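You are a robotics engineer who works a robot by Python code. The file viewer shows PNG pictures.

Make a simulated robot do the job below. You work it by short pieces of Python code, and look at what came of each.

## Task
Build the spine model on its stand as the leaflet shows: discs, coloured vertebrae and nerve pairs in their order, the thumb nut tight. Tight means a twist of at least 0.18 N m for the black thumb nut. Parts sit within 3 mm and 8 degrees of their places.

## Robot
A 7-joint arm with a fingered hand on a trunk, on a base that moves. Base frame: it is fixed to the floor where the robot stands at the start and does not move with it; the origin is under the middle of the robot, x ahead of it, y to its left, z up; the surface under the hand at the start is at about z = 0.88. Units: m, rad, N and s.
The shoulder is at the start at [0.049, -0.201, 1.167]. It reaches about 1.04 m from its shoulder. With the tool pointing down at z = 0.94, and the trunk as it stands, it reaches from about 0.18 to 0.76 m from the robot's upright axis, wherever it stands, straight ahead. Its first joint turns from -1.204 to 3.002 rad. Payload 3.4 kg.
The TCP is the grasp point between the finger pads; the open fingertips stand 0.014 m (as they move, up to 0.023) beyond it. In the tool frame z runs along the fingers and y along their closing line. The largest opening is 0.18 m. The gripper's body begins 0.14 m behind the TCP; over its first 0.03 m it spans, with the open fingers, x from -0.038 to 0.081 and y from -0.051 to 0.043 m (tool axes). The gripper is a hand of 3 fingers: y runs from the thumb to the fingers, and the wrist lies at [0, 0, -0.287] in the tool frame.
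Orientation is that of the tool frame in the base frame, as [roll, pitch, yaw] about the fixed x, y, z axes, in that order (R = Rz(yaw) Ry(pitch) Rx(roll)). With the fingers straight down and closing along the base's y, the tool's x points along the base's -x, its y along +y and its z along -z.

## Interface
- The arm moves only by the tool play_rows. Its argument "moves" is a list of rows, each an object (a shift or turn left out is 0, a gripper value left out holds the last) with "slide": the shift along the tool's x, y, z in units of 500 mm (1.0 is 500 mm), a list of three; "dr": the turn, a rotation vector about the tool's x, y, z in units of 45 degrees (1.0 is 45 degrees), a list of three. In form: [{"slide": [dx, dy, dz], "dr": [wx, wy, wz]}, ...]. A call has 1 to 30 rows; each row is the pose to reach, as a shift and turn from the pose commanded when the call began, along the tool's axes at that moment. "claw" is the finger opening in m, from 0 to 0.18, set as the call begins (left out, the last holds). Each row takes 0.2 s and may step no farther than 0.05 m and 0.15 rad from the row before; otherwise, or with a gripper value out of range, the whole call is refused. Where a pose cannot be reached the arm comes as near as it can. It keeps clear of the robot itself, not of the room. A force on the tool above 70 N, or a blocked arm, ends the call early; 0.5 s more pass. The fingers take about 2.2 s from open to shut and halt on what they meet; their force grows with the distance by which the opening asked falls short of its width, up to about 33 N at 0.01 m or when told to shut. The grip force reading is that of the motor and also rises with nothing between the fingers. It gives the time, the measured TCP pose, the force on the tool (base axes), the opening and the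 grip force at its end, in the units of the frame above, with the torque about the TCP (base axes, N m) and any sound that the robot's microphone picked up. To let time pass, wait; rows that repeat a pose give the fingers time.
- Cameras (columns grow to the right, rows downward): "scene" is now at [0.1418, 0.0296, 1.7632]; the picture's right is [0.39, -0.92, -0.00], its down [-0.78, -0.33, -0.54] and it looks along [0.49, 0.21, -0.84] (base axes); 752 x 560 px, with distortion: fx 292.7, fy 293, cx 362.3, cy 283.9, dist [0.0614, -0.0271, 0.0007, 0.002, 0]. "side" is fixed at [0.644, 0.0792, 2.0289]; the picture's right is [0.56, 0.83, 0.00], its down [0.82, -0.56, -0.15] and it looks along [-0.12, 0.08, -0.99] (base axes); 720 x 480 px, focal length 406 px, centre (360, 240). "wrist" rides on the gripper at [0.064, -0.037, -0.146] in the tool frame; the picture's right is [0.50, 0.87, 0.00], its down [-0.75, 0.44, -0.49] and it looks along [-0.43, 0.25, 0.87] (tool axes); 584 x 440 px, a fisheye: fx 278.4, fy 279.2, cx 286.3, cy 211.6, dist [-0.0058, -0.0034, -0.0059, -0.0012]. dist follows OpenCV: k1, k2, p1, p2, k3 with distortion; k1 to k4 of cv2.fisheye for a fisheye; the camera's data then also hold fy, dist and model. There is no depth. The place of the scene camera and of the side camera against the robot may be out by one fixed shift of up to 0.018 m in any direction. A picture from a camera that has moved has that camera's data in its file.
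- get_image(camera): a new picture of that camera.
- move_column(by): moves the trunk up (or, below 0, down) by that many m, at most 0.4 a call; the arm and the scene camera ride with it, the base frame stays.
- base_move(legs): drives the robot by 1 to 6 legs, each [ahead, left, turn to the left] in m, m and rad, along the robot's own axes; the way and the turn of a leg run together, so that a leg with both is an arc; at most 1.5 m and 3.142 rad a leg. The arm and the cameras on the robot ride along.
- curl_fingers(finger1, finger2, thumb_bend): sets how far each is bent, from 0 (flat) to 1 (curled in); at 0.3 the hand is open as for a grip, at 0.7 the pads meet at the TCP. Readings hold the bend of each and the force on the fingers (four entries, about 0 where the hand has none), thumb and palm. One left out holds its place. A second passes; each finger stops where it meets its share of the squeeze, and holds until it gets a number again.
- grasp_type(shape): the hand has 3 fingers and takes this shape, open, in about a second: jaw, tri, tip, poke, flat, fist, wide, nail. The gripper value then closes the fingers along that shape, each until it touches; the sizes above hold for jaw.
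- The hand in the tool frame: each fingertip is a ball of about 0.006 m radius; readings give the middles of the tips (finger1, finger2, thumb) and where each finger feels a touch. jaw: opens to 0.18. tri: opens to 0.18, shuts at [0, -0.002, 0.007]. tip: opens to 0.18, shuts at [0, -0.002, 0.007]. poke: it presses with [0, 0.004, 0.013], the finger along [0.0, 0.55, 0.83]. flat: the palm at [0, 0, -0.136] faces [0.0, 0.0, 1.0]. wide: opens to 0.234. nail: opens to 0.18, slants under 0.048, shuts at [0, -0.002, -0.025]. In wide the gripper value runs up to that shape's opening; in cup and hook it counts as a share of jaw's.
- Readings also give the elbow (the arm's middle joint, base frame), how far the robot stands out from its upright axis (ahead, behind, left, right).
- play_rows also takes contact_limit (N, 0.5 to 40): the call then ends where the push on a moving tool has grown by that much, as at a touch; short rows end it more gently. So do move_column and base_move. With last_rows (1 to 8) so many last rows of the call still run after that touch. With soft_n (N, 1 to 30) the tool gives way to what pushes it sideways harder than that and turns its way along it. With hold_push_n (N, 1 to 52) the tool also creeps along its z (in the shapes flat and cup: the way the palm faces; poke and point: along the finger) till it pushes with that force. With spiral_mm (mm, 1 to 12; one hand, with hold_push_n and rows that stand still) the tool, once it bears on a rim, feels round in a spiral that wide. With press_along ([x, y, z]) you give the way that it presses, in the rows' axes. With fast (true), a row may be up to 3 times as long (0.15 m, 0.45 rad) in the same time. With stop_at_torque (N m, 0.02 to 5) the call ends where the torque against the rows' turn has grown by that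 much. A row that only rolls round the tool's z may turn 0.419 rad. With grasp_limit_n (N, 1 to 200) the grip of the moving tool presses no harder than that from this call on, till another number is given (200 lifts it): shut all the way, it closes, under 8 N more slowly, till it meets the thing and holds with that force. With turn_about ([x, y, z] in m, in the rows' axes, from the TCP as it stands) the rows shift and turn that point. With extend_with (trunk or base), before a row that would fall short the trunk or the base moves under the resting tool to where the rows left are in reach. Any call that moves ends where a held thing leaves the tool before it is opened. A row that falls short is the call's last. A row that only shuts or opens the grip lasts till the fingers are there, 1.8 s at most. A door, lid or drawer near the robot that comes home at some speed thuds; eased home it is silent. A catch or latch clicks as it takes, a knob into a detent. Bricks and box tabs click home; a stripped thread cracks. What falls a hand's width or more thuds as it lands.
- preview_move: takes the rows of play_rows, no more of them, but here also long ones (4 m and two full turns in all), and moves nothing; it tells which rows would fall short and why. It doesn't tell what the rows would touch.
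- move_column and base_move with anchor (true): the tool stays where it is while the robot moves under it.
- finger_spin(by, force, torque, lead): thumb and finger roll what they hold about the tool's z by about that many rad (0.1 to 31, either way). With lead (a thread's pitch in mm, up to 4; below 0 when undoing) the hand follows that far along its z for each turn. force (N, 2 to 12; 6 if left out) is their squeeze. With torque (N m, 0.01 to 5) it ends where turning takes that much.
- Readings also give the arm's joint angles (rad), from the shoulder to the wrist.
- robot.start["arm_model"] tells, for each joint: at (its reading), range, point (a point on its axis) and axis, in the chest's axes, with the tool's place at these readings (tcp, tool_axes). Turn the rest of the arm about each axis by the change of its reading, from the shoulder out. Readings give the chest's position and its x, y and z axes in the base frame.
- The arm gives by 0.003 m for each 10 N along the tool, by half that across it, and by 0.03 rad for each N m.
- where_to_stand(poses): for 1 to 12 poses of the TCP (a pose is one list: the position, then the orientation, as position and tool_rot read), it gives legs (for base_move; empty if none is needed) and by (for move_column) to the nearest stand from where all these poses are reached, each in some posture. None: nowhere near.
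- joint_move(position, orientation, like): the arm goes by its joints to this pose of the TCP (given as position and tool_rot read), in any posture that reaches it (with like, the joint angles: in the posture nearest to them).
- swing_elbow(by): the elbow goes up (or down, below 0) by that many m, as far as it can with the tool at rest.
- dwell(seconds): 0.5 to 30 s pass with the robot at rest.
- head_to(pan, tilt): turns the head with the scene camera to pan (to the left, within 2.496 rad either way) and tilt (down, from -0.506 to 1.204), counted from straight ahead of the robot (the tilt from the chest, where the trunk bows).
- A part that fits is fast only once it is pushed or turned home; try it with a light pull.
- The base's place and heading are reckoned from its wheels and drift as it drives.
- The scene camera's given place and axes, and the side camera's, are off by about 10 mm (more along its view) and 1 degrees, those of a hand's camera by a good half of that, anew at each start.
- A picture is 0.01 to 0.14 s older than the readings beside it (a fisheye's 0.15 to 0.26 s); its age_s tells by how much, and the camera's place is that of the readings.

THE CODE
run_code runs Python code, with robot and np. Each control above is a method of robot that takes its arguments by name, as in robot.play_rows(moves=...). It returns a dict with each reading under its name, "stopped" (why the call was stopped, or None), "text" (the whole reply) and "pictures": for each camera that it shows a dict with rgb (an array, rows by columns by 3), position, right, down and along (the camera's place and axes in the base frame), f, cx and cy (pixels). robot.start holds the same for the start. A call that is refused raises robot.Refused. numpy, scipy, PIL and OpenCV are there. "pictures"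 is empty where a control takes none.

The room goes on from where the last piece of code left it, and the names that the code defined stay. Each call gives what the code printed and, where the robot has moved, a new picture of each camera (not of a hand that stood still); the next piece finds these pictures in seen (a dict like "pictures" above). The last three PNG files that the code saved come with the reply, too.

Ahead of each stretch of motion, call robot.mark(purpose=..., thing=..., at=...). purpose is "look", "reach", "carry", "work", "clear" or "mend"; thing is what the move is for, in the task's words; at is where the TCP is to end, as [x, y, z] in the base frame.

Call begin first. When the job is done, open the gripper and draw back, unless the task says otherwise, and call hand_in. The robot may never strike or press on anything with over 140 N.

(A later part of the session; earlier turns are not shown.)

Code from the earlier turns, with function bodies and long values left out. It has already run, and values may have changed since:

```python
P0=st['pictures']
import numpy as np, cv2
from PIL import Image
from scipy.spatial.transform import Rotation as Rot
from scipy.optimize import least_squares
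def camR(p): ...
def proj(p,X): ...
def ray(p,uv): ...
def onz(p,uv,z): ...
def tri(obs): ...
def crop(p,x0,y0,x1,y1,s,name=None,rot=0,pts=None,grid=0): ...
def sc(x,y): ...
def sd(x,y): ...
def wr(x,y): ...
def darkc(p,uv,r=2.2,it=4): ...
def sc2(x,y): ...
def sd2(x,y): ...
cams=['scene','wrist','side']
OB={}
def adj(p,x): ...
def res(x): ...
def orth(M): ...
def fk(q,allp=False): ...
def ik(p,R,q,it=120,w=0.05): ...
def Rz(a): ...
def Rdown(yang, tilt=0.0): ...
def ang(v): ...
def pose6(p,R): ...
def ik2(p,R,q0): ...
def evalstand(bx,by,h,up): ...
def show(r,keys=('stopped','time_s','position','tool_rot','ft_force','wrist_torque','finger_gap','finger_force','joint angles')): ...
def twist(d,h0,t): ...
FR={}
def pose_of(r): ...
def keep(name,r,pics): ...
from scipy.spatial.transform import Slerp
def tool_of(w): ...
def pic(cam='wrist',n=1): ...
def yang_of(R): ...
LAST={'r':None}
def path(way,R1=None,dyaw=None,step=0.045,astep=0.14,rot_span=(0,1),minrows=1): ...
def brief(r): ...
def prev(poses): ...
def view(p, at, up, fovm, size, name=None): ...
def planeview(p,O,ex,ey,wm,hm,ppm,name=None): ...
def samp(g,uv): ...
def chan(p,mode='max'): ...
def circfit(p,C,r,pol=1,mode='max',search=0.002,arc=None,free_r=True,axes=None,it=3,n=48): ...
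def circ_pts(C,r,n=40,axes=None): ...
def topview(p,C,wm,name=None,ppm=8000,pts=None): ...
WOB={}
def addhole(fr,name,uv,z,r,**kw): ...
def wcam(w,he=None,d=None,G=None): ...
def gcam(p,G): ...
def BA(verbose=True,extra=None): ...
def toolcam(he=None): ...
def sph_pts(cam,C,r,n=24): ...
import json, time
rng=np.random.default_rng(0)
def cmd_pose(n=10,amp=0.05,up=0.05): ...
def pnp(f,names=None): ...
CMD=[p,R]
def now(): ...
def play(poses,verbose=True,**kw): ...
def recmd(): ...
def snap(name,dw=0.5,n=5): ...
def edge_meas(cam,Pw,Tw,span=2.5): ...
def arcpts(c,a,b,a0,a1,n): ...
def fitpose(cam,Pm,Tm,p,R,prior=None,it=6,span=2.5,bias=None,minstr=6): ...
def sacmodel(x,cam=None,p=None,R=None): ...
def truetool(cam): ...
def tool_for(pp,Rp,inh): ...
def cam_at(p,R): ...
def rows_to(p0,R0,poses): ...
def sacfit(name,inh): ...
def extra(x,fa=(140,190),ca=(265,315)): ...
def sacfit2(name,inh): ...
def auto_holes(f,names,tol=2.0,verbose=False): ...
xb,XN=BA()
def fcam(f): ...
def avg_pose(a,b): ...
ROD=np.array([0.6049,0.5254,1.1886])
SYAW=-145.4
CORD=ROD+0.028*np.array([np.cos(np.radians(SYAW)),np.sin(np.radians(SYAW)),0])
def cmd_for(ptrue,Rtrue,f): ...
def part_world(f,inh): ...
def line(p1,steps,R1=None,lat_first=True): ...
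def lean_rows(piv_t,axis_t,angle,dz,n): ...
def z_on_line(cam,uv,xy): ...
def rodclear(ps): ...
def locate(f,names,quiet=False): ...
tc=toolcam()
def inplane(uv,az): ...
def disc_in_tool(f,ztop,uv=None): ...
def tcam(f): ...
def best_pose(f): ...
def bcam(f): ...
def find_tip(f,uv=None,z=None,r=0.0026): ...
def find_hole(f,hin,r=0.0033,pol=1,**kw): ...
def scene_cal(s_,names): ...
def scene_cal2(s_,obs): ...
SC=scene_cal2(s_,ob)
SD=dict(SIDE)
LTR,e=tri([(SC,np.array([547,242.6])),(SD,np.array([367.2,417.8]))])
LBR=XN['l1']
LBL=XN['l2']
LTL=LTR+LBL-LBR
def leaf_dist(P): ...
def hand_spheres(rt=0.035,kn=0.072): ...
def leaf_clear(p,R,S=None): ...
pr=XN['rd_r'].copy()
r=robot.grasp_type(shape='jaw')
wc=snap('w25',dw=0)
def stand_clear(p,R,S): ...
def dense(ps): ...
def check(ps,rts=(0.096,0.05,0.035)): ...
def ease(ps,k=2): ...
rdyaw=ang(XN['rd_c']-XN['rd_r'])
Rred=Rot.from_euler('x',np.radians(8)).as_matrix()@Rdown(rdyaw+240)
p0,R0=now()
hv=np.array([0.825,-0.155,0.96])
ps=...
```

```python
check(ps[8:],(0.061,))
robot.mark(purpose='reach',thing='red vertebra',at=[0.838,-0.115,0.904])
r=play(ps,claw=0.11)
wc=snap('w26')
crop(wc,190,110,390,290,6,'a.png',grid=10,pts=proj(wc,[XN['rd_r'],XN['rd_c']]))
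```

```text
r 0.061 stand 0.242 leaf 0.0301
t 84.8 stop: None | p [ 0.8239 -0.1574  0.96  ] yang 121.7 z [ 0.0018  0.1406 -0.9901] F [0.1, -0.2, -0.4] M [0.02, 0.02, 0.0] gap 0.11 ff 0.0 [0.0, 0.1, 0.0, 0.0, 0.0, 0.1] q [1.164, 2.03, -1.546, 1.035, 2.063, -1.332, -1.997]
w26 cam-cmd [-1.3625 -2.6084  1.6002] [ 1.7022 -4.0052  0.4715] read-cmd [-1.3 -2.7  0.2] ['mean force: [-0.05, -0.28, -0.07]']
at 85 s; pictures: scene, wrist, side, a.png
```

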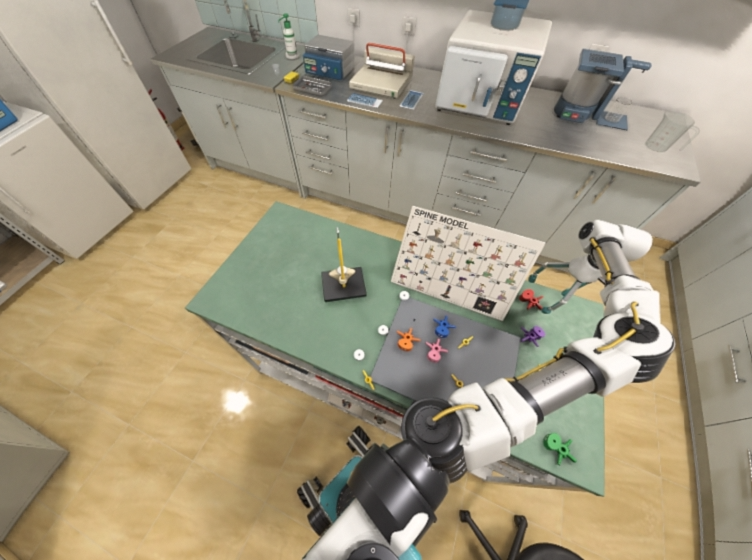

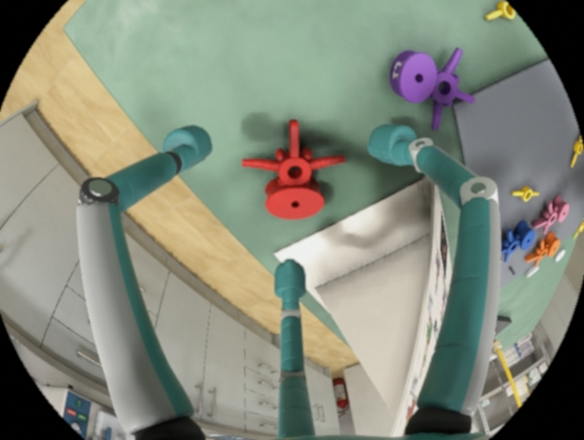

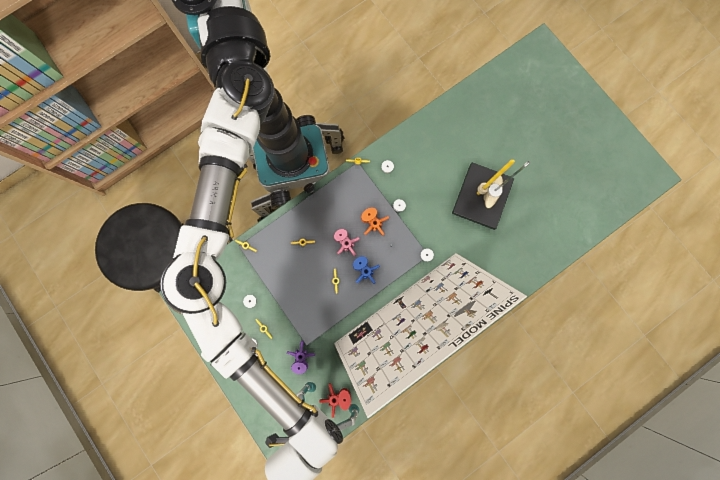

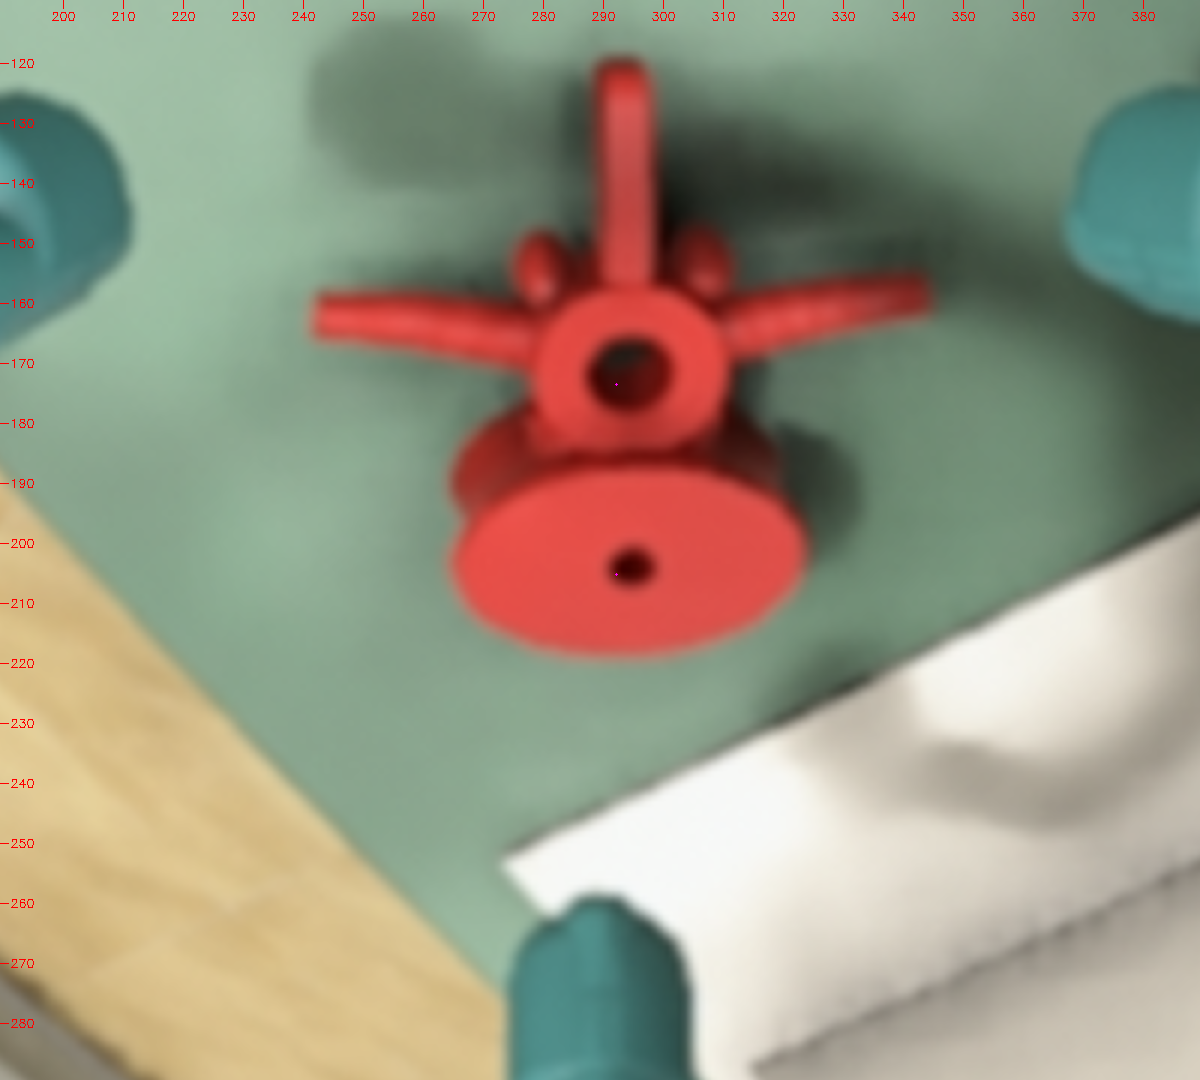

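```python
for uv in [(273,253),(315,288),(390,253),(390,194)]: print(uv,onz(wc,uv,0.882))
addhole('w26','rd_r',(294.7,204),0.905,0.0033); addhole('w26','rd_c',(294.3,171.7),0.899,0.006)
auto_holes('w26',['pu_r','pu_c','bl_r','pk_r','or_r'],tol=4,verbose=True)
import io,contextlib
def quiet(fn,*a,**k):
    b=io.StringIO()
    with contextlib.redirect_stdout(b): r=fn(*a,**k)
    return r,b.getvalue()
def vert_fit(c,pr,pc,a,b,h1=0.006):
    """top ellipse, rod hole, ring and canal; upright; returns fitted origin, yaw, a, b"""
    yaw=np.radians(ang(pc-pr)); x=np.array([pr[0],pr[1],pr[2],yaw,a,b,0.0135,h1])
    def mdl(x):
        L=[arcpts([0,0,0],.0033,.0033,0,345,24),arcpts([0,0,0],x[4],x[5],0,352,48),arcpts([0.028,0,-x[7]],.006,.006,0,345,24),arcpts([0.028,0,-x[7]],x[6],x[6],-120,120,30)]
        R=Rz(x[3]); return x[:3]+np.vstack([l[0] for l in L])@R.T,np.vstack([l[1] for l in L])@R.T
    for k in range(5):
        P,T_=mdl(x); u,nrm,off,stg=edge_meas(c,P,T_,3 if k<3 else 2); tg=u+nrm*off[:,None]; wt=np.clip(stg/20,0,1)*(stg>6)
        so=least_squares(lambda y:np.r_[wt*((proj(c,mdl(y)[0])-tg)*nrm).sum(1)/0.15,(y[2]-pr[2])/0.0001,(y[7]-h1)/0.0003],x,loss='cauchy',x_scale=1e-3); x=so.x
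    print('vert',x[:3],'yaw %.1f'%np.degrees(x[3]),x[4:]*1e3,'res %.2f'%(np.median(np.abs(so.fun))*0.15)); return x,mdl(x)[0]
pr=onz(wc,WOB['w26','rd_r'],0.905); pc=onz(wc,WOB['w26','rd_c'],0.899); print(pr,pc,np.linalg.norm((pc-pr)[:2]))
xr,P=vert_fit(wc,pr,pc,0.0175,0.028)
topview(wc,pr+[-0.008,-0.015,0],0.11,'a.png',pts=P)
```

```text
(273, 253) [ 0.8919 -0.0532  0.882 ]
(315, 288) [0.8785 0.0322 0.882 ]
(390, 253) [0.7732 0.0261 0.882 ]
(390, 194) [ 0.7516 -0.0605  0.882 ]
w26 rd_r [294.8231 204.0743] [ 0.8348 -0.1142  0.905 ] r 2.97 rms 0.05
w26 rd_c [294.5362 171.996 ] [ 0.8219 -0.1385  0.899 ] r 5.71 rms 0.06
w26 pu_r ok [ 2.938  -1.3556] r 3.36 e 0.07
w26 pu_c ok [ 2.0518 -1.8567] r 6.08 e 0.18
w26 bl_r skip [ 1.836  -0.8171] r 3.39 e 0.51
w26 pk_r skip [ 1.2751 -0.8395] r 3.37 e 0.53
w26 or_r skip [ 1.9956 -0.3707] r 4.43 e 0.35
[ 0.8358 -0.1151  0.905 ] [ 0.8227 -0.1399  0.899 ] 0.028029361708936003
vert [ 0.8369 -0.112   0.9   ] yaw -118.1 [16.8908 25.9575 13.9525  7.0606] res 0.11
at 85 s; pictures: a.png
```

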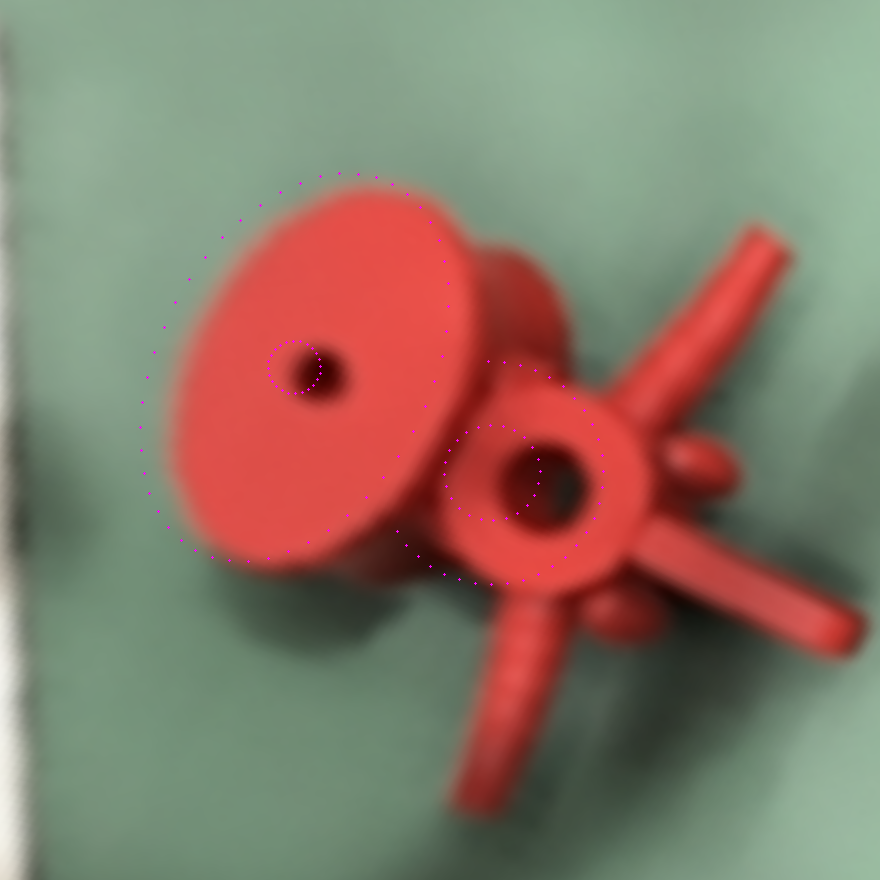

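```python
GONE=set(); OB.pop('dB',None)
for k in [k for k in WOB if k[0] in ('w13',)]: del WOB[k]
(xb,XN2),txt=quiet(BA); print('\n'.join(l for l in txt.split('\n') if l.startswith(('cost','w26','w16','rd','pu','rod','cord','gr','d','or','bl','pk'))))
```

```text
Traceback (most recent call last):
  File "code53", line 8, in quiet
    with contextlib.redirect_stdout(b): r=fn(*a,**k)
                                          ~~^^^^^^^^
  File "code15", line 44, in BA
    s=least_squares(res,x0,loss='soft_l1',x_scale=1e-3)
  File "code15", line 39, in res
    dz=np.array([Z('d'+c)[2] for c in 'ABCDEF']); r.append((dz-dz.mean())/0.001)
                 ~^^^^^^^
  File "code15", line 38, in <lambda>
    Z=lambda n:XX[idx[n]]
                  ~~~^^^
KeyError: 'dB'
at 85 s; pictures: none, as the robot has not moved
```

```python
XN.pop('dB',None)
def BA2(verbose=True):
    frs=sorted({f for f,_ in WOB}); nm=list(dict.fromkeys(list(OB)+[n for _,n in WOB])); o=24+6*len(frs); idx={n:i for i,n in enumerate(nm)}
    sig=lambda n: 0.25 if (n[0]=='d' or n[-2:]=='_r') else (0.5 if n[-2:]=='_c' else 0.7)
    grp={}
    for (f,n),u in WOB.items(): grp.setdefault(f,[]).append((n,u))
    def res(x):
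        he,G,ds,dd=x[:6],x[6:12],x[12:18],x[18:24]; XX=x[o:].reshape(-1,3); r=[]
        C={'scene':gcam(adj(P0['scene'],ds),G),'side':gcam(adj(P0['side'],dd),G),'wrist':wcam(P0['wrist'],he,None,G)}
        for c in cams:
            ks=[k for k in OB if c in OB[k]]
            r.append(((proj(C[c],XX[[idx[k] for k in ks]])-np.array([OB[k][c] for k in ks]))/np.array([sig(k)*(2 if k[-2:]=='_c' else 1) for k in ks])[:,None]).ravel())
        for i,f in enumerate(frs):
            d=x[24+6*i:30+6*i]; cam=wcam(FR[f]['pics']['wrist'],he,d)
            r.append(((proj(cam,XX[[idx[n] for n,_ in grp[f]]])-np.array([u for _,u in grp[f]]))/np.array([sig(n)*0.7 for n,_ in grp[f]])[:,None]).ravel())
            r.append(np.r_[d[:3]/0.0008,d[3:]/0.002])
        r.append(np.r_[he[:2]/0.004,(he[2]+0.0027)/0.0005,he[3:]/0.007,G[:2]/0.02,G[2]/0.002,G[3:5]/0.002,G[5]/0.03,ds[:3]/0.012,ds[3:]/0.013,dd[:3]/0.012,dd[3:]/0.013])
        Z=lambda n:XX[idx[n]]
        r.append(np.array([Z(n)[2]-0.8877 for n in ('dD','dE','dF')])/0.0005)
        r.append((Z('rodtip')-Z('rodbase'))[:2]/0.001); r.append((Z('cordtip')-Z('cordbase'))[:2]/0.001)
        return np.concatenate(r)
    s=least_squares(res,np.r_[xb[:24],np.zeros(6*len(frs)),np.array([XN[n] for n in nm]).ravel()],loss='soft_l1',x_scale=1e-3,max_nfev=25)
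    XX=dict(zip(nm,s.x[o:].reshape(-1,3))); sd_=np.sqrt(np.diag(np.linalg.pinv(s.jac.T@s.jac)))
    print('cost',s.cost,'HE',s.x[:6]*1e3,sd_[:6]*1e3)
    for i,f in enumerate(frs): print(f,s.x[24+6*i:30+6*i]*1e3)
    for i,n in enumerate(nm): print(n,XX[n],sd_[o+3*i:o+3*i+3]*1e3)
    return s.x,XX
xb2,XN2=BA2()
```

```text
cost 37.19364280390423 HE [  0.5337  -5.0518  -2.7132 -11.5744   2.8374   1.7436] [0.6283 0.5922 0.4406 1.2779 1.178  1.9053]
w10 [-0.2846  0.1049  0.2962  0.0562  1.5241  0.6915]
w11 [ 0.0101  0.8801 -0.1702  2.0172 -0.3934 -1.214 ]
w12 [ 0.1438 -0.2662 -0.2036  0.053  -1.1772 -2.0146]
w16 [ 1.8533 -0.6305  0.5444 -0.5351  0.3224  0.1146]
w26 [ 0.2671 -0.0096 -0.1779  0.0069 -0.2025  0.0256]
w3 [ 0.1816  0.4398 -0.3177  0.8832  0.2721  0.915 ]
w4 [-0.7526  0.8283 -0.0185  0.5433  0.2418 -0.631 ]
w6 [ 0.1156 -0.5631 -0.1182  0.0216  0.5284  0.6879]
w8 [-0.5095 -0.1805 -0.5017 -0.3193  0.5023  0.2672]
w9 [-0.1898 -0.2825  0.6126 -1.013  -0.1005  0.0294]
dA [0.6444 0.2878 0.8949] [0.4204 0.4788 0.7968]
dC [0.4848 0.3057 0.8909] [0.4501 0.4785 0.6325]
dD [0.37   0.3436 0.8876] [0.6005 0.6115 0.4573]
sac_r [0.5669 0.22   0.9463] [0.4528 0.51   0.7652]
sac_c [0.5948 0.221  0.9404] [0.7372 0.7167 1.5622]
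or_r [0.4621 0.2162 0.9126] [0.4887 0.5524 0.7216]
or_c [0.4897 0.217  0.906 ] [0.6164 0.8009 2.2687]
pk_r [0.4655 0.1183 0.9127] [0.5624 0.6429 0.6442]
pk_c [0.4934 0.1189 0.9061] [0.5921 1.1154 1.3624]
bl_r [0.5604 0.1196 0.9124] [0.5017 0.5929 0.6424]
bl_c [0.5884 0.1204 0.9064] [0.6727 1.113  1.399 ]
rodtip [0.6054 0.525  1.1885] [0.7333 0.7971 1.1859]
cordtip [0.582  0.5094 1.1669] [0.6448 0.716  1.1002]
cordbase [0.5823 0.5093 0.8974] [0.7999 0.8441 2.2686]
rodbase [0.6055 0.5256 0.8993] [0.8175 1.0184 2.6614]
c1 [0.6922 0.4899 0.8968] [1.0957 1.2138 2.017 ]
c2 [0.5866 0.4174 0.8954] [0.6739 0.7642 1.684 ]
c3 [0.498  0.5473 0.8965] [0.9547 1.5304 3.2366]
c4 [0.6048 0.6216 0.893 ] [0.9733 1.6987 3.1322]
nE [0.3084 0.2812 0.8868] [1.5428 2.0165 4.06  ]
dE [ 0.4756 -0.1917  0.8877] [1.0174 0.9393 0.4876]
dF [ 0.5776 -0.2515  0.8879] [1.0586 0.992  0.4827]
pu_r [ 0.7011 -0.1715  0.9061] [0.9053 0.7961 0.6972]
pu_c [ 0.6789 -0.154   0.9031] [1.1461 0.9863 1.4887]
rd_r [ 0.8362 -0.1159  0.9051] [0.8967 0.9101 1.0158]
rd_c [ 0.8231 -0.1406  0.8992] [0.9994 1.4044 2.3007]
gr_r [ 0.3792 -0.2507  0.9051] [1.1209 1.1664 0.896 ]
gr_c [ 0.3707 -0.2773  0.8983] [2.1789 3.1131 7.6749]
nA [0.5622 0.0365 0.897 ] [0.8256 1.0953 1.407 ]
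nB [0.4198 0.0193 0.8948] [1.2321 1.3072 5.9926]
nC [ 0.56   -0.1993  0.8889] [1.6414 1.9827 5.0808]
m1 [ 0.6627 -0.1251  0.8858] [1.3511 1.4575 1.7999]
l1 [ 0.7012 -0.0613  0.8843] [1.2201 1.3564 1.5977]
l2 [0.6855 0.3589 0.8845] [1.7454 2.2363 3.9043]
at 85 s; pictures: none, as the robot has not moved
```

```python
xb,XN=xb2,dict(XN,**XN2); HE=xb[:6].copy(); ROD=np.array([0.6052,0.5253,1.1886]); CORD=np.array([0.5821,0.5094,1.167])
def recmd(verbose=True):
    p0,R0=pose_of(LAST['r']); data=[]
    S=[np.array(v,float)*0.9 for v in ([1,0,0],[-1,0,0],[0,1,0],[0,-1,0],[0,0,1],[0,0,-1])]+[np.zeros(3)]*8
    for s in S:
        s=s+rng.uniform(-0.01,0.01,3); w_=np.array([0,0,rng.uniform(-1,1)])*0.4
        t=robot.preview_move(moves=[{'slide':list(s/0.5),'dr':list(w_/(np.pi/4))}])['text']
        data.append((s,w_,np.array(json.loads(t[t.index('frame): ')+8:].split('\n')[0]))))
    t0=np.array(LAST['r']['fingertips'])
    def f(x):
        R=Rot.from_rotvec(x[3:6]).as_matrix()@R0; tp=t0+x[6:].reshape(3,3)
        return np.concatenate([(p0+x[:3]+(s+tp@Rot.from_rotvec(w_).as_matrix().T)@R.T-b).ravel()/0.0003 for s,w_,b in data]+[x[6:]/0.0003])
    so=least_squares(f,np.zeros(15),x_scale=1e-3); p=p0+so.x[:3]; R=Rot.from_rotvec(so.x[3:6]).as_matrix()@R0
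    if verbose: print('   cmd now',p,'moved by',(p-CMD[0])*1e3,Rot.from_matrix(R@CMD[1].T).as_rotvec()*1e3,'fit %.2f'%np.sqrt(np.mean(so.fun**2)))
    CMD[0],CMD[1]=p,R
t=time.time(); recmd(); print(time.time()-t); recmd()
rdyaw=-118.1; post=np.array([np.cos(np.radians(rdyaw)),np.sin(np.radians(rdyaw)),0])
Rred=Rot.from_euler('x',np.radians(8)).as_matrix()@Rdown(rdyaw+240)
g=XN['rd_r']+0.0025*post; g[2]=0.8955; g=g-Rred@[0,0,0.007]
print('tips',g+np.array([[.031,.018,.007],[-.031,.018,.007],[0,-.036,.007]])@Rred.T)
ps=ease(path([g+[0,-0.002,0.04],g],Rred,step=0.016),1); print(len(ps),prev(ps)); check(ps[:3],(0.061,)); check(ps,(0.045,0.036))
```

```text
cmd now [ 0.8245 -0.1552  0.9594] moved by [-0.4529 -0.1653 -0.5688] [ 0.3238 -0.0468 -1.0662] fit 0.91
9.690779685974121
   cmd now [ 0.8247 -0.1553  0.9594] moved by [ 0.1183 -0.1116 -0.0565] [ 0.2002 -0.0496 -0.11  ] fit 0.91
tips [[ 0.7992 -0.1192  0.8953]
 [ 0.8519 -0.0867  0.8999]
 [ 0.8541 -0.1483  0.8912]]
7 every row is in reach
fingertips at the last pose, as now bent (base frame): [[0.774, -0.121, 0.895], [0.864, -0.065, 0.903], [0.868, -0.17, 0.889]]
 r 0.061 stand 0.624 leaf 0.0433
 r 0.045 stand 0.627 leaf 0.0348
 r 0.036 stand 0.629 leaf 0.0348
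at 85 s; pictures: scene, wrist, side
```

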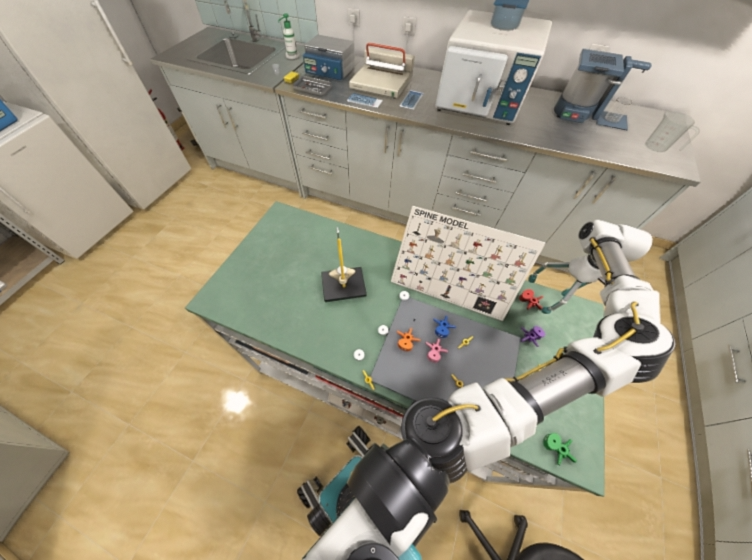

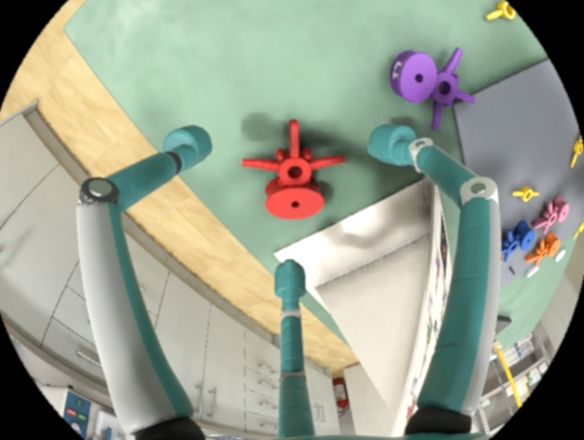

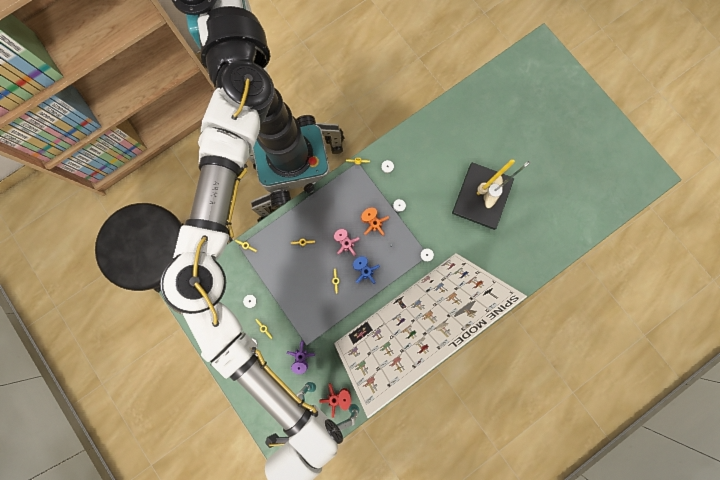

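```python
g2=g+[0.0007,0.002,-0.002]
ps=ease(path([g2+[0,-0.002,0.045],g2],Rred,step=0.016),1)
r=play(ps,claw=0.062); print(r['fingertips'])
wc=snap('w27')
pt,Rt=tool_of(FR['w27']['pics']['wrist'])
C,rr,e=circfit(wc,onz(wc,darkc(wc,proj(wc,XN['rd_r'])[0],7,it=6),0.9051),0.0033); print(C,rr,'tool',Rt.T@(C-pt)*1e3)
crop(wc,200,110,380,290,6,'a.png',grid=10,pts=np.vstack([proj(tc,sph_pts(toolcam(),t,0.005)) for t in LAST['r']['fingertips']]))
```

```text
t 87.3 stop: None | p [ 0.8365 -0.118   0.899 ] yang 122.3 z [-0.0004  0.1401 -0.9901] F [-0.5, 0.2, -0.6] M [0.02, 0.01, -0.01] gap 0.0621 ff 0.0 [0.0, 0.1, 0.0, 0.0, 0.0, 0.0] q [1.204, 1.934, -1.677, 1.025, 2.091, -1.216, -1.97]
[[0.0317, 0.0196, 0.0066], [-0.0315, 0.0197, 0.0071], [-0.0004, -0.0372, 0.0071]]
w27 cam-cmd [ 0.2519 -2.2035 -0.212 ] [ 1.66   -0.8023  0.45  ] read-cmd [ 0.5503 -1.1559 -1.6319] ['mean force: [0.23, -0.46, -0.07]']
[ 0.8357 -0.117   0.9051] 0.003226411791308695 tool [-1.2351  2.6196 -4.5204]
at 88 s; pictures: scene, wrist, side, a.png
```

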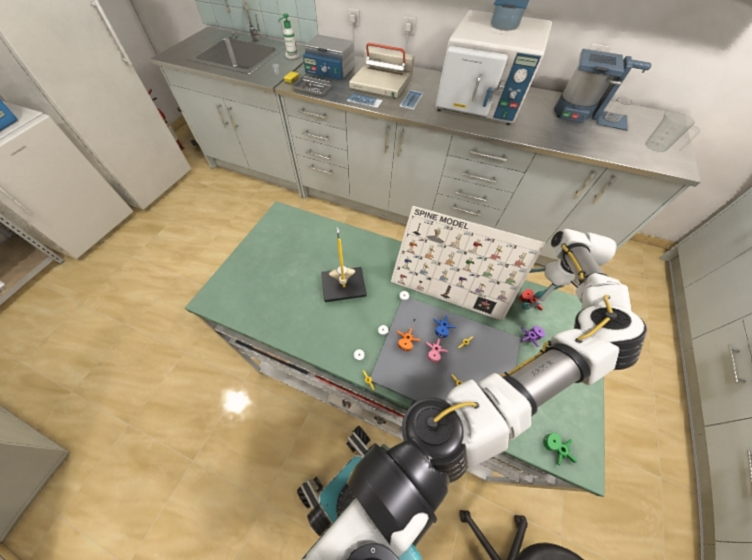

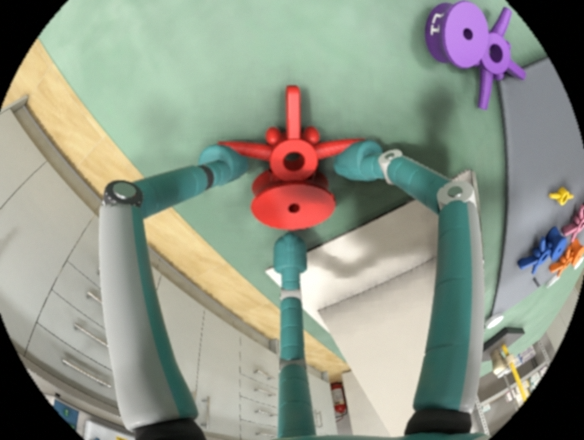

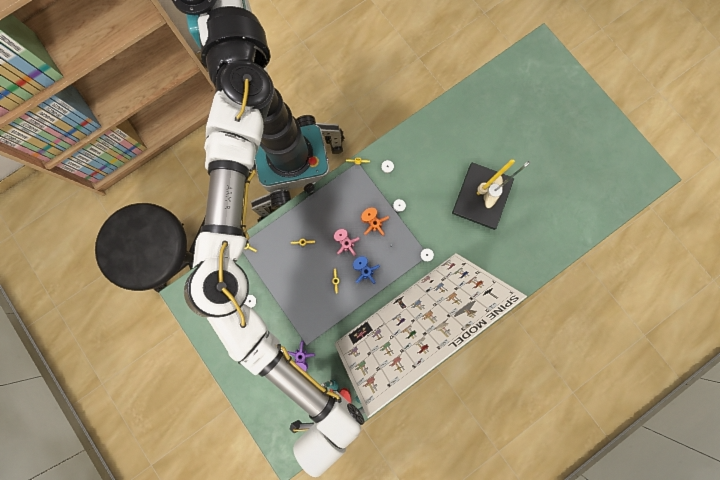

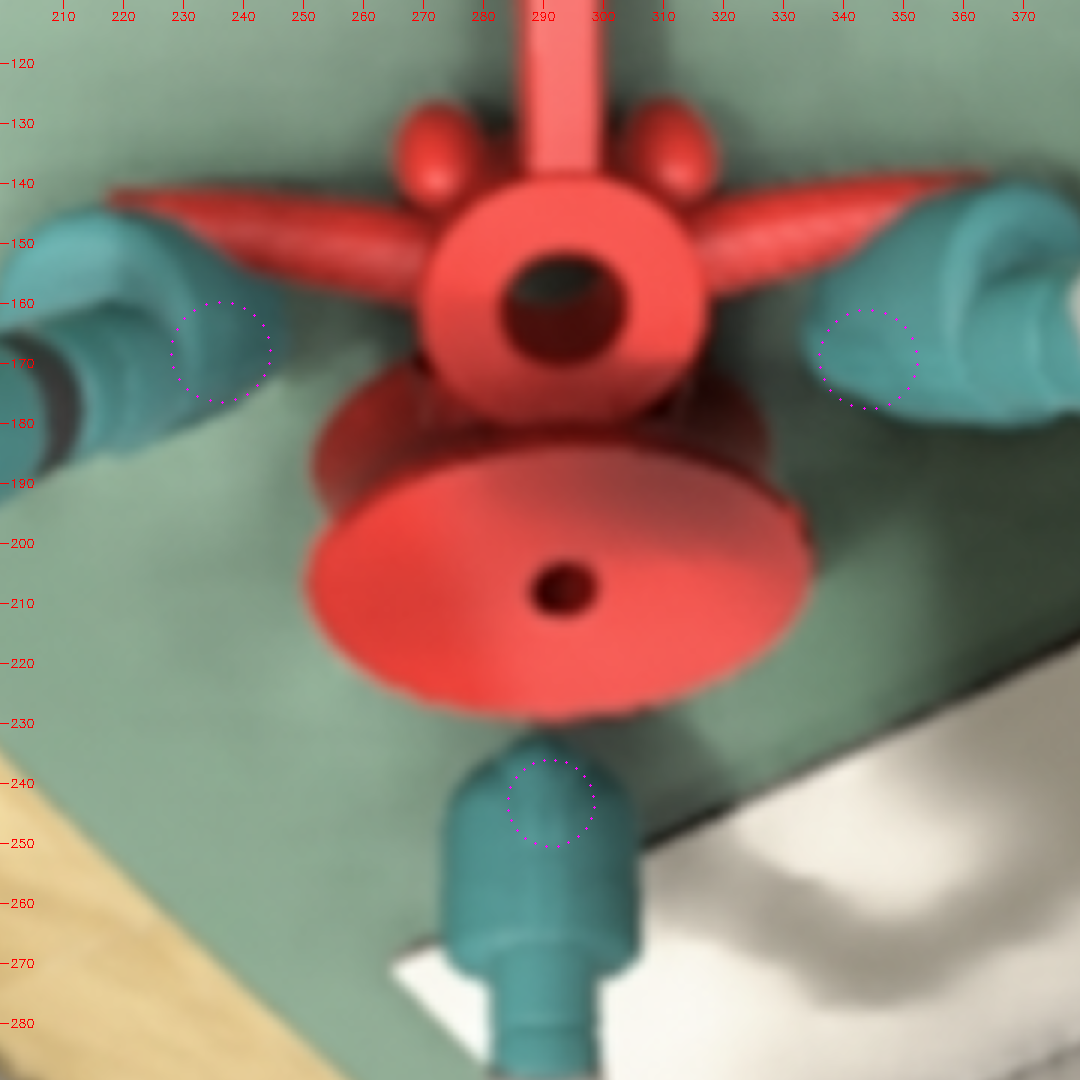

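```python
def vmodel(x,camaz):
    a,b,ro,h1,H=x
    L=[arcpts([0,0,0],.0033,.0033,0,345,24),arcpts([0,0,0],a,b,0,352.5,48),arcpts([0.028,0,-h1],.006,.006,0,345,24),arcpts([0.028,0,-h1],ro,ro,-120,120,30)]
    return np.vstack([l[0] for l in L]),np.vstack([l[1] for l in L])
def vert_ref(f,ptop,yaw,a,b,h1=0.006):
    """fit an upright vertebra in frame f (top height known); returns the model in the part frame and its pose in the tool frame"""
    c=wcam(FR[f]['pics']['wrist']); pt,Rt=tool_of(FR[f]['pics']['wrist']); z=ptop[2]
    def mdl(x):
        P,T_=vmodel([x[3],x[4],x[5],x[6],0],0); R=Rz(x[2]); return np.array([x[0],x[1],z])+P@R.T,T_@R.T
    x=np.array([ptop[0],ptop[1],np.radians(yaw),a,b,0.0135,h1])
    for k in range(6):
        P,T_=mdl(x); u,nrm,off,stg=edge_meas(c,P,T_,3.5 if k<3 else 2); tg=u+nrm*off[:,None]; wt=np.clip(stg/20,0,1)*(stg>6)
        so=least_squares(lambda y:wt*((proj(c,mdl(y)[0])-tg)*nrm).sum(1)/0.15,x,loss='cauchy',x_scale=1e-3); x=so.x
    Pm,Tm=vmodel([x[3],x[4],x[5],x[6],0],0); P,T_=mdl(x); u,nrm,off,stg=edge_meas(c,P,T_,2)
    good=(stg>8)&(np.abs(off)<0.9); p=np.array([x[0],x[1],z])
    print('ref',p,'yaw %.1f'%np.degrees(x[2]),'a b ro h1',x[3:]*1e3,'res %.2f'%np.median(np.abs(off[good])),good.sum())
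    return dict(P=Pm[good],T=Tm[good],bias=off[good],inh=(Rt.T@(p-pt),Rt.T@Rz(x[2])),p=p,x=x)
def vert_in_hand(f,ref,inh,H=0.025):
    q=tcam(f); p0_,R0_=ref['inh']; up=R0_[:,2]
    prior=lambda p,R:np.r_[(p-p0_)@up/0.0007]
    p=inh[0].copy(); R=inh[1]
    p,R,e,sd_=fitpose(q,ref['P'],ref['T'],p,R,prior=prior,it=8,span=4,bias=ref['bias'])
    print('in hand',p*1e3,'shift',R0_.T@(p-p0_)*1e3,'turn',np.degrees(Rot.from_matrix(R0_.T@R).as_rotvec()),'res %.2f'%e,'sd',sd_*1e3)
    return (p,R),crop(q,210,120,380,280,5,pts=proj(q,p+ref['P']@R.T))
ref=vert_ref('w27',C,rdyaw,0.0166,0.0255)
r=play([now()],claw=0.0,grasp_limit_n=6); print(r['fingertips'])
wc=snap('w28',dw=0)
inh,im=vert_in_hand('w28',ref,ref['inh']); Image.fromarray(im).save('a.png')
```

```text
ref [ 0.8357 -0.117   0.9051] yaw -118.1 a b ro h1 [16.4102 24.9309 13.3696  5.5456] res 0.13 118
t 90.2 stop: None | p [ 0.8353 -0.1168  0.8997] yang 122.3 z [-0.0004  0.1401 -0.9901] F [-0.1, -0.3, 0.1] M [-0.02, -0.04, -0.04] gap 0.0378 ff 4.5 [3.2, 4.7, 0.1, 0.1, 3.2, 0.0] q [1.203, 1.937, -1.676, 1.033, 2.089, -1.213, -1.965]
   > mean force: [-0.12, -0.19, 0.05]
   > touch: [[0.0143, 0.012, 0.0065], [-0.019, 0.0109, 0.0062], [-0.0021, -0.0192, 0.0073]]
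[[0.02, 0.0111, 0.0068], [-0.0227, 0.0128, 0.0069], [0.0001, -0.0237, 0.0061]]
w28 cam-cmd [ 1.4762 -0.245   0.5311] [ 2.044  -1.0956  0.6316] read-cmd [-0.4497  0.2441 -0.7319] ['mean force: [-0.12, -0.19, 0.05]']
in hand [-3.2876  2.7301 -4.8184] shift [-1.7658  0.9533  0.4623] turn [-0.0964  0.0993 -0.8183] res 0.07 sd [0.069  0.0533 0.1565 3.2198 3.7142 1.2003]
at 90 s; pictures: scene, wrist, side, a.png
```

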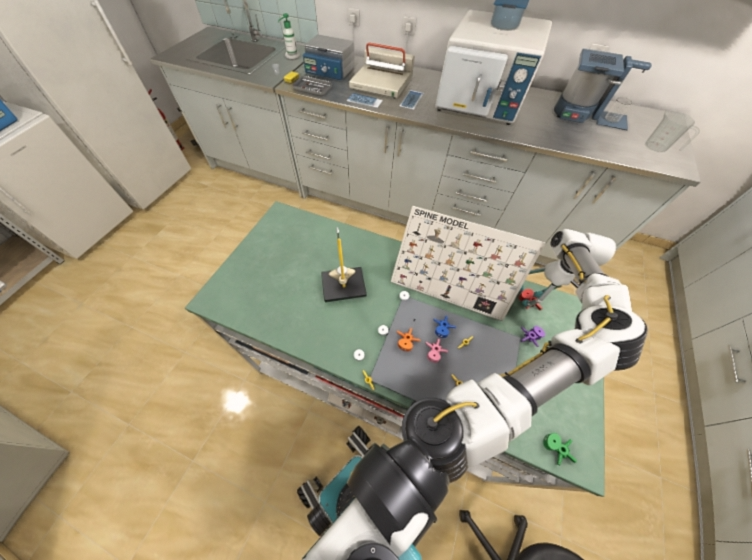

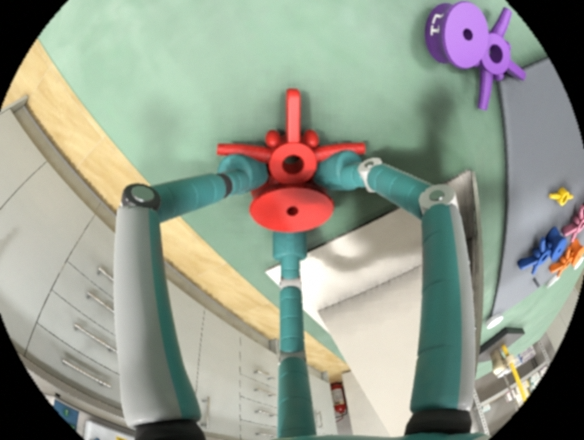

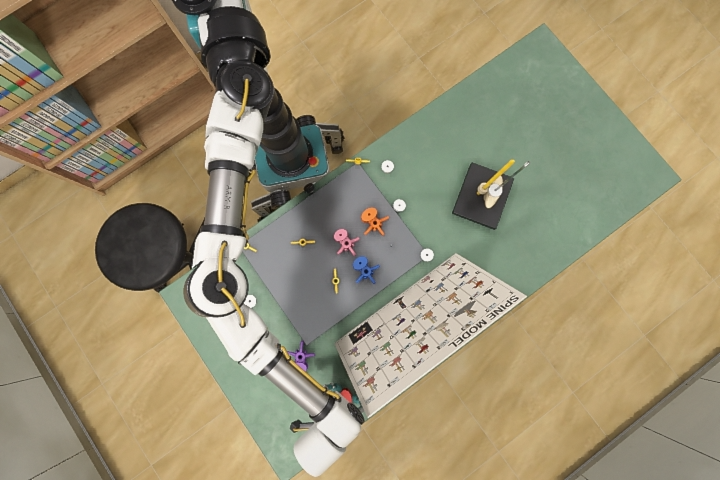

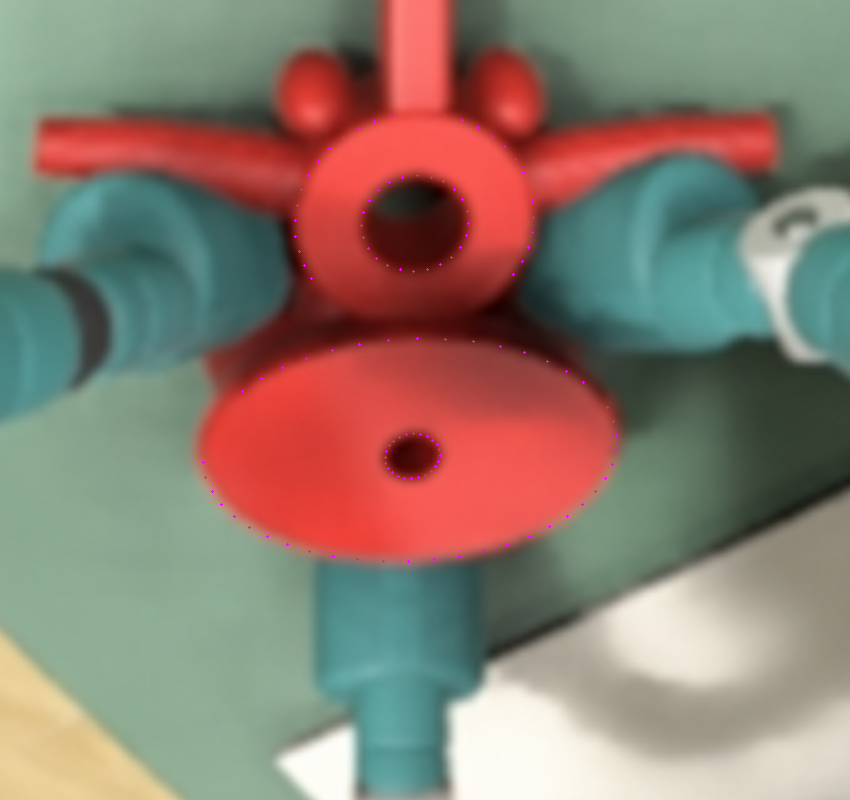

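```python
RS=Rz(np.radians(SYAW)); HV=0.025
ph,Rh=tool_for(ROD+[0,0,HV+0.016],RS,inh); print(ph,yang_of(Rh),Rh[:,2])
p0,R0=now(); A=ph+[0,-0.05,0]
ps=ease(path([p0+[0,-0.004,0.05],[0.79,-0.18,1.0],[0.64,-0.05,1.14],[0.60,0.30,1.23],A],Rh,rot_span=(0.25,0.9),step=0.047))
print(len(ps),prev(ps)); check(ps,(0.025,))
robot.mark(purpose='carry',thing='red vertebra',at=[ph[0],ph[1],0.985])
r=play(ps)
wc=snap('w29',dw=0.8)
inh,im=vert_in_hand('w29',ref,inh)
crop(bcam('w29'),220,110,420,290,6,'a.png',grid=10,pts=proj(bcam('w29'),[ROD,CORD]))
```

```text
[0.6025 0.5229 1.2243] 95.70491824641667 [ 0.063   0.1234 -0.9904]
22 every row is in reach
fingertips at the last pose, as now bent (base frame): [[0.582, 0.483, 1.217], [0.624, 0.489, 1.221], [0.605, 0.45, 1.215]]
 r 0.025 stand 0.042 leaf 0.0364
t 95.7 stop: None | p [0.6025 0.4744 1.2236] yang 95.9 z [ 0.0621  0.1237 -0.9904] F [-0.3, 0.0, 0.1] M [-0.01, -0.05, -0.03] gap 0.0367 ff 4.1 [2.9, 5.1, 0.0, 0.0, 2.5, 0.1] q [-0.257, 2.264, 0.41, 1.7, 2.166, -1.407, -0.117]
   > touch: [[0.0147, 0.0119, 0.0083], [-0.0191, 0.0108, 0.0078], [-0.0028, -0.0196, 0.0074]]
w29 cam-cmd [1.3983 0.6764 1.1692] [-0.0535  0.1037  4.814 ] read-cmd [-0.1081  1.5007 -0.6644] ['mean force: [-0.05, -0.17, -0.74]']
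in hand [-3.4895  2.1912 -4.4334] shift [-1.7226  1.4941  0.0321] turn [-0.0534  2.0305 -1.284 ] res 0.13 sd [0.0752 0.0587 0.166  3.4919 4.5603 1.6709]
at 97 s; pictures: scene, wrist, side, a.png
```

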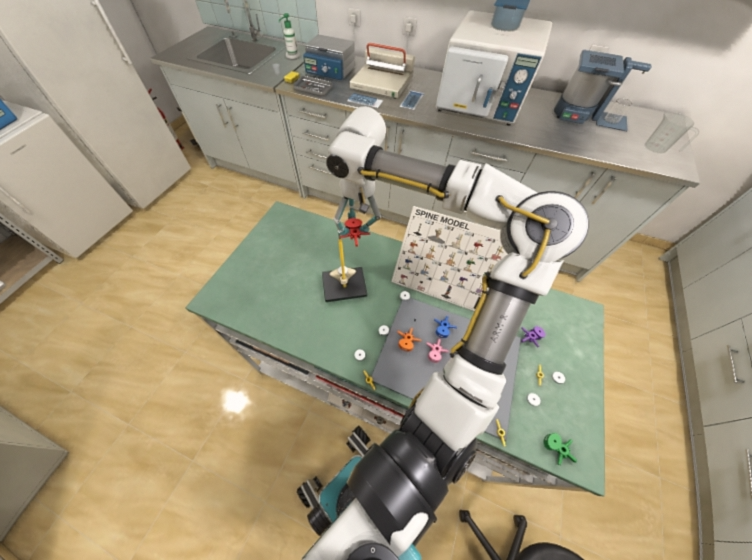

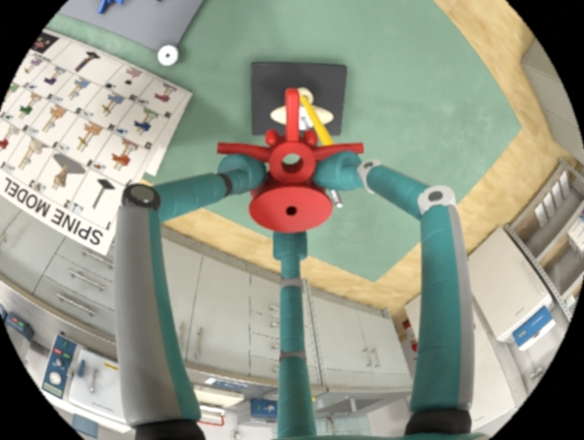

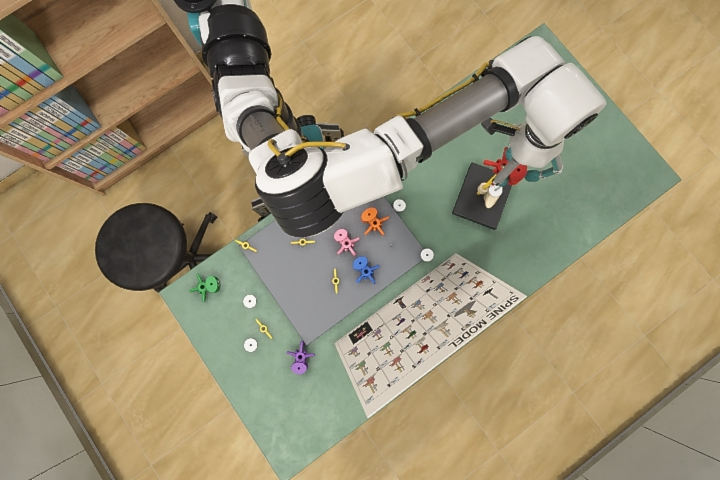

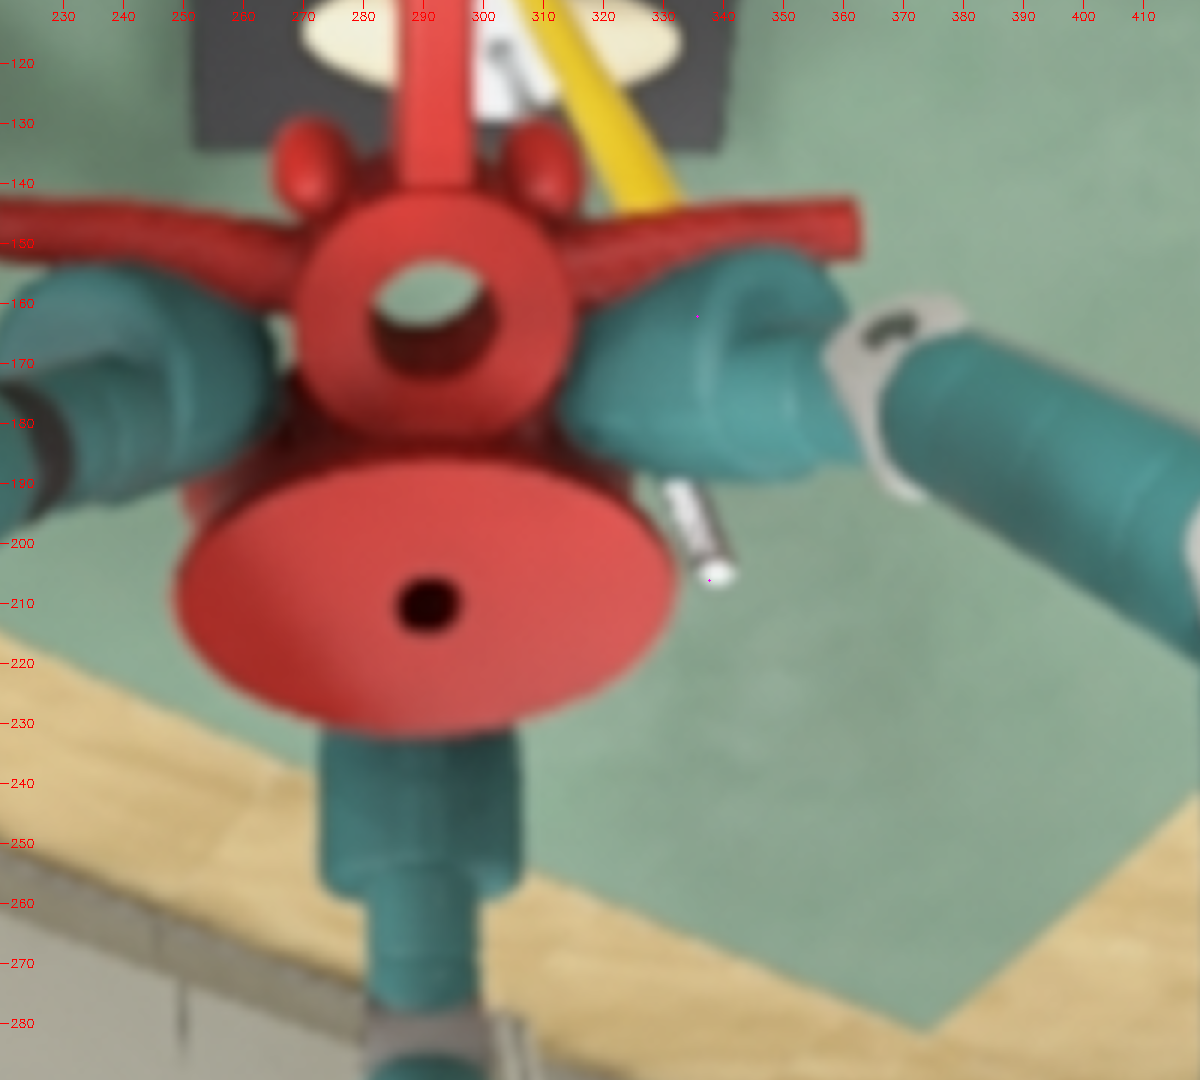

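```python
def tip_err(f,uv):
    pc,Rc=FR[f]['cmd']; c=cam_at(pc,best_pose(f)[1]); e=onz(c,uv,ROD[2])-ROD; print('tip seen, in commanded coordinates, minus ROD',e*1e3); return e
e=tip_err('w29',(338.8,205.0))
def thread_on(ptop_target_xy,Rpart,inh,H,gap0=0.004,depth=0.012,limit=2.5,pre=None,after=()):
    pg,Rg=tool_for([ptop_target_xy[0],ptop_target_xy[1],ROD[2]+H+gap0],Rpart,inh)
    p0,R0=now(); way=[pg] if np.linalg.norm((pg-p0)[:2])<0.004 else [[pg[0],pg[1],p0[2]],pg]
    ps=ease(path(way,Rg,step=0.016,rot_span=(0,0.6)),1)
    r=play(ps,verbose=False)
    n=int(round((gap0+depth)/0.0016))
    return play(line(pg,[0.0016]*n+list(after)),contact_limit=limit)
aim=ROD+0.5*e
r=thread_on(aim,RS,inh,HV,depth=0.009,after=[0.003,0.004])
wc=snap('w30',dw=0); inh2,im=vert_in_hand('w30',ref,inh)
crop(bcam('w30'),220,110,380,270,6,'a.png',grid=10,pts=proj(bcam('w30'),[ROD,CORD]))
```

```text
tip seen, in commanded coordinates, minus ROD [-2.3395 -0.8146  0.    ]
t 100.5 stop: None | p [0.6011 0.5225 1.1943] yang 95.8 z [ 0.0325  0.1071 -0.9937] F [-0.6, 0.3, -0.4] M [0.01, -0.01, -0.01] gap 0.0365 ff 4.0 [2.8, 5.3, 0.0, 0.0, 3.0, 0.0] q [-0.461, 2.304, 0.534, 1.59, 2.166, -1.384, -0.115]
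   > touch: [[0.0146, 0.0113, 0.0077], [-0.0189, 0.0105, 0.0071], [-0.003, -0.0209, 0.0068]]
w30 cam-cmd [0.5964 0.1016 1.0436] [ 2.9293 -0.7076 -2.7997] read-cmd [ 0.1595 -0.3435  1.2841] []
in hand [-3.2523  2.4277 -4.7541] shift [-1.5946  1.1921  0.36  ] turn [-0.1475  1.9031 -1.0191] res 0.13 sd [0.0882 0.0618 0.1901 3.7217 4.7341 1.5984]
at 101 s; pictures: scene, wrist, side, a.png
```

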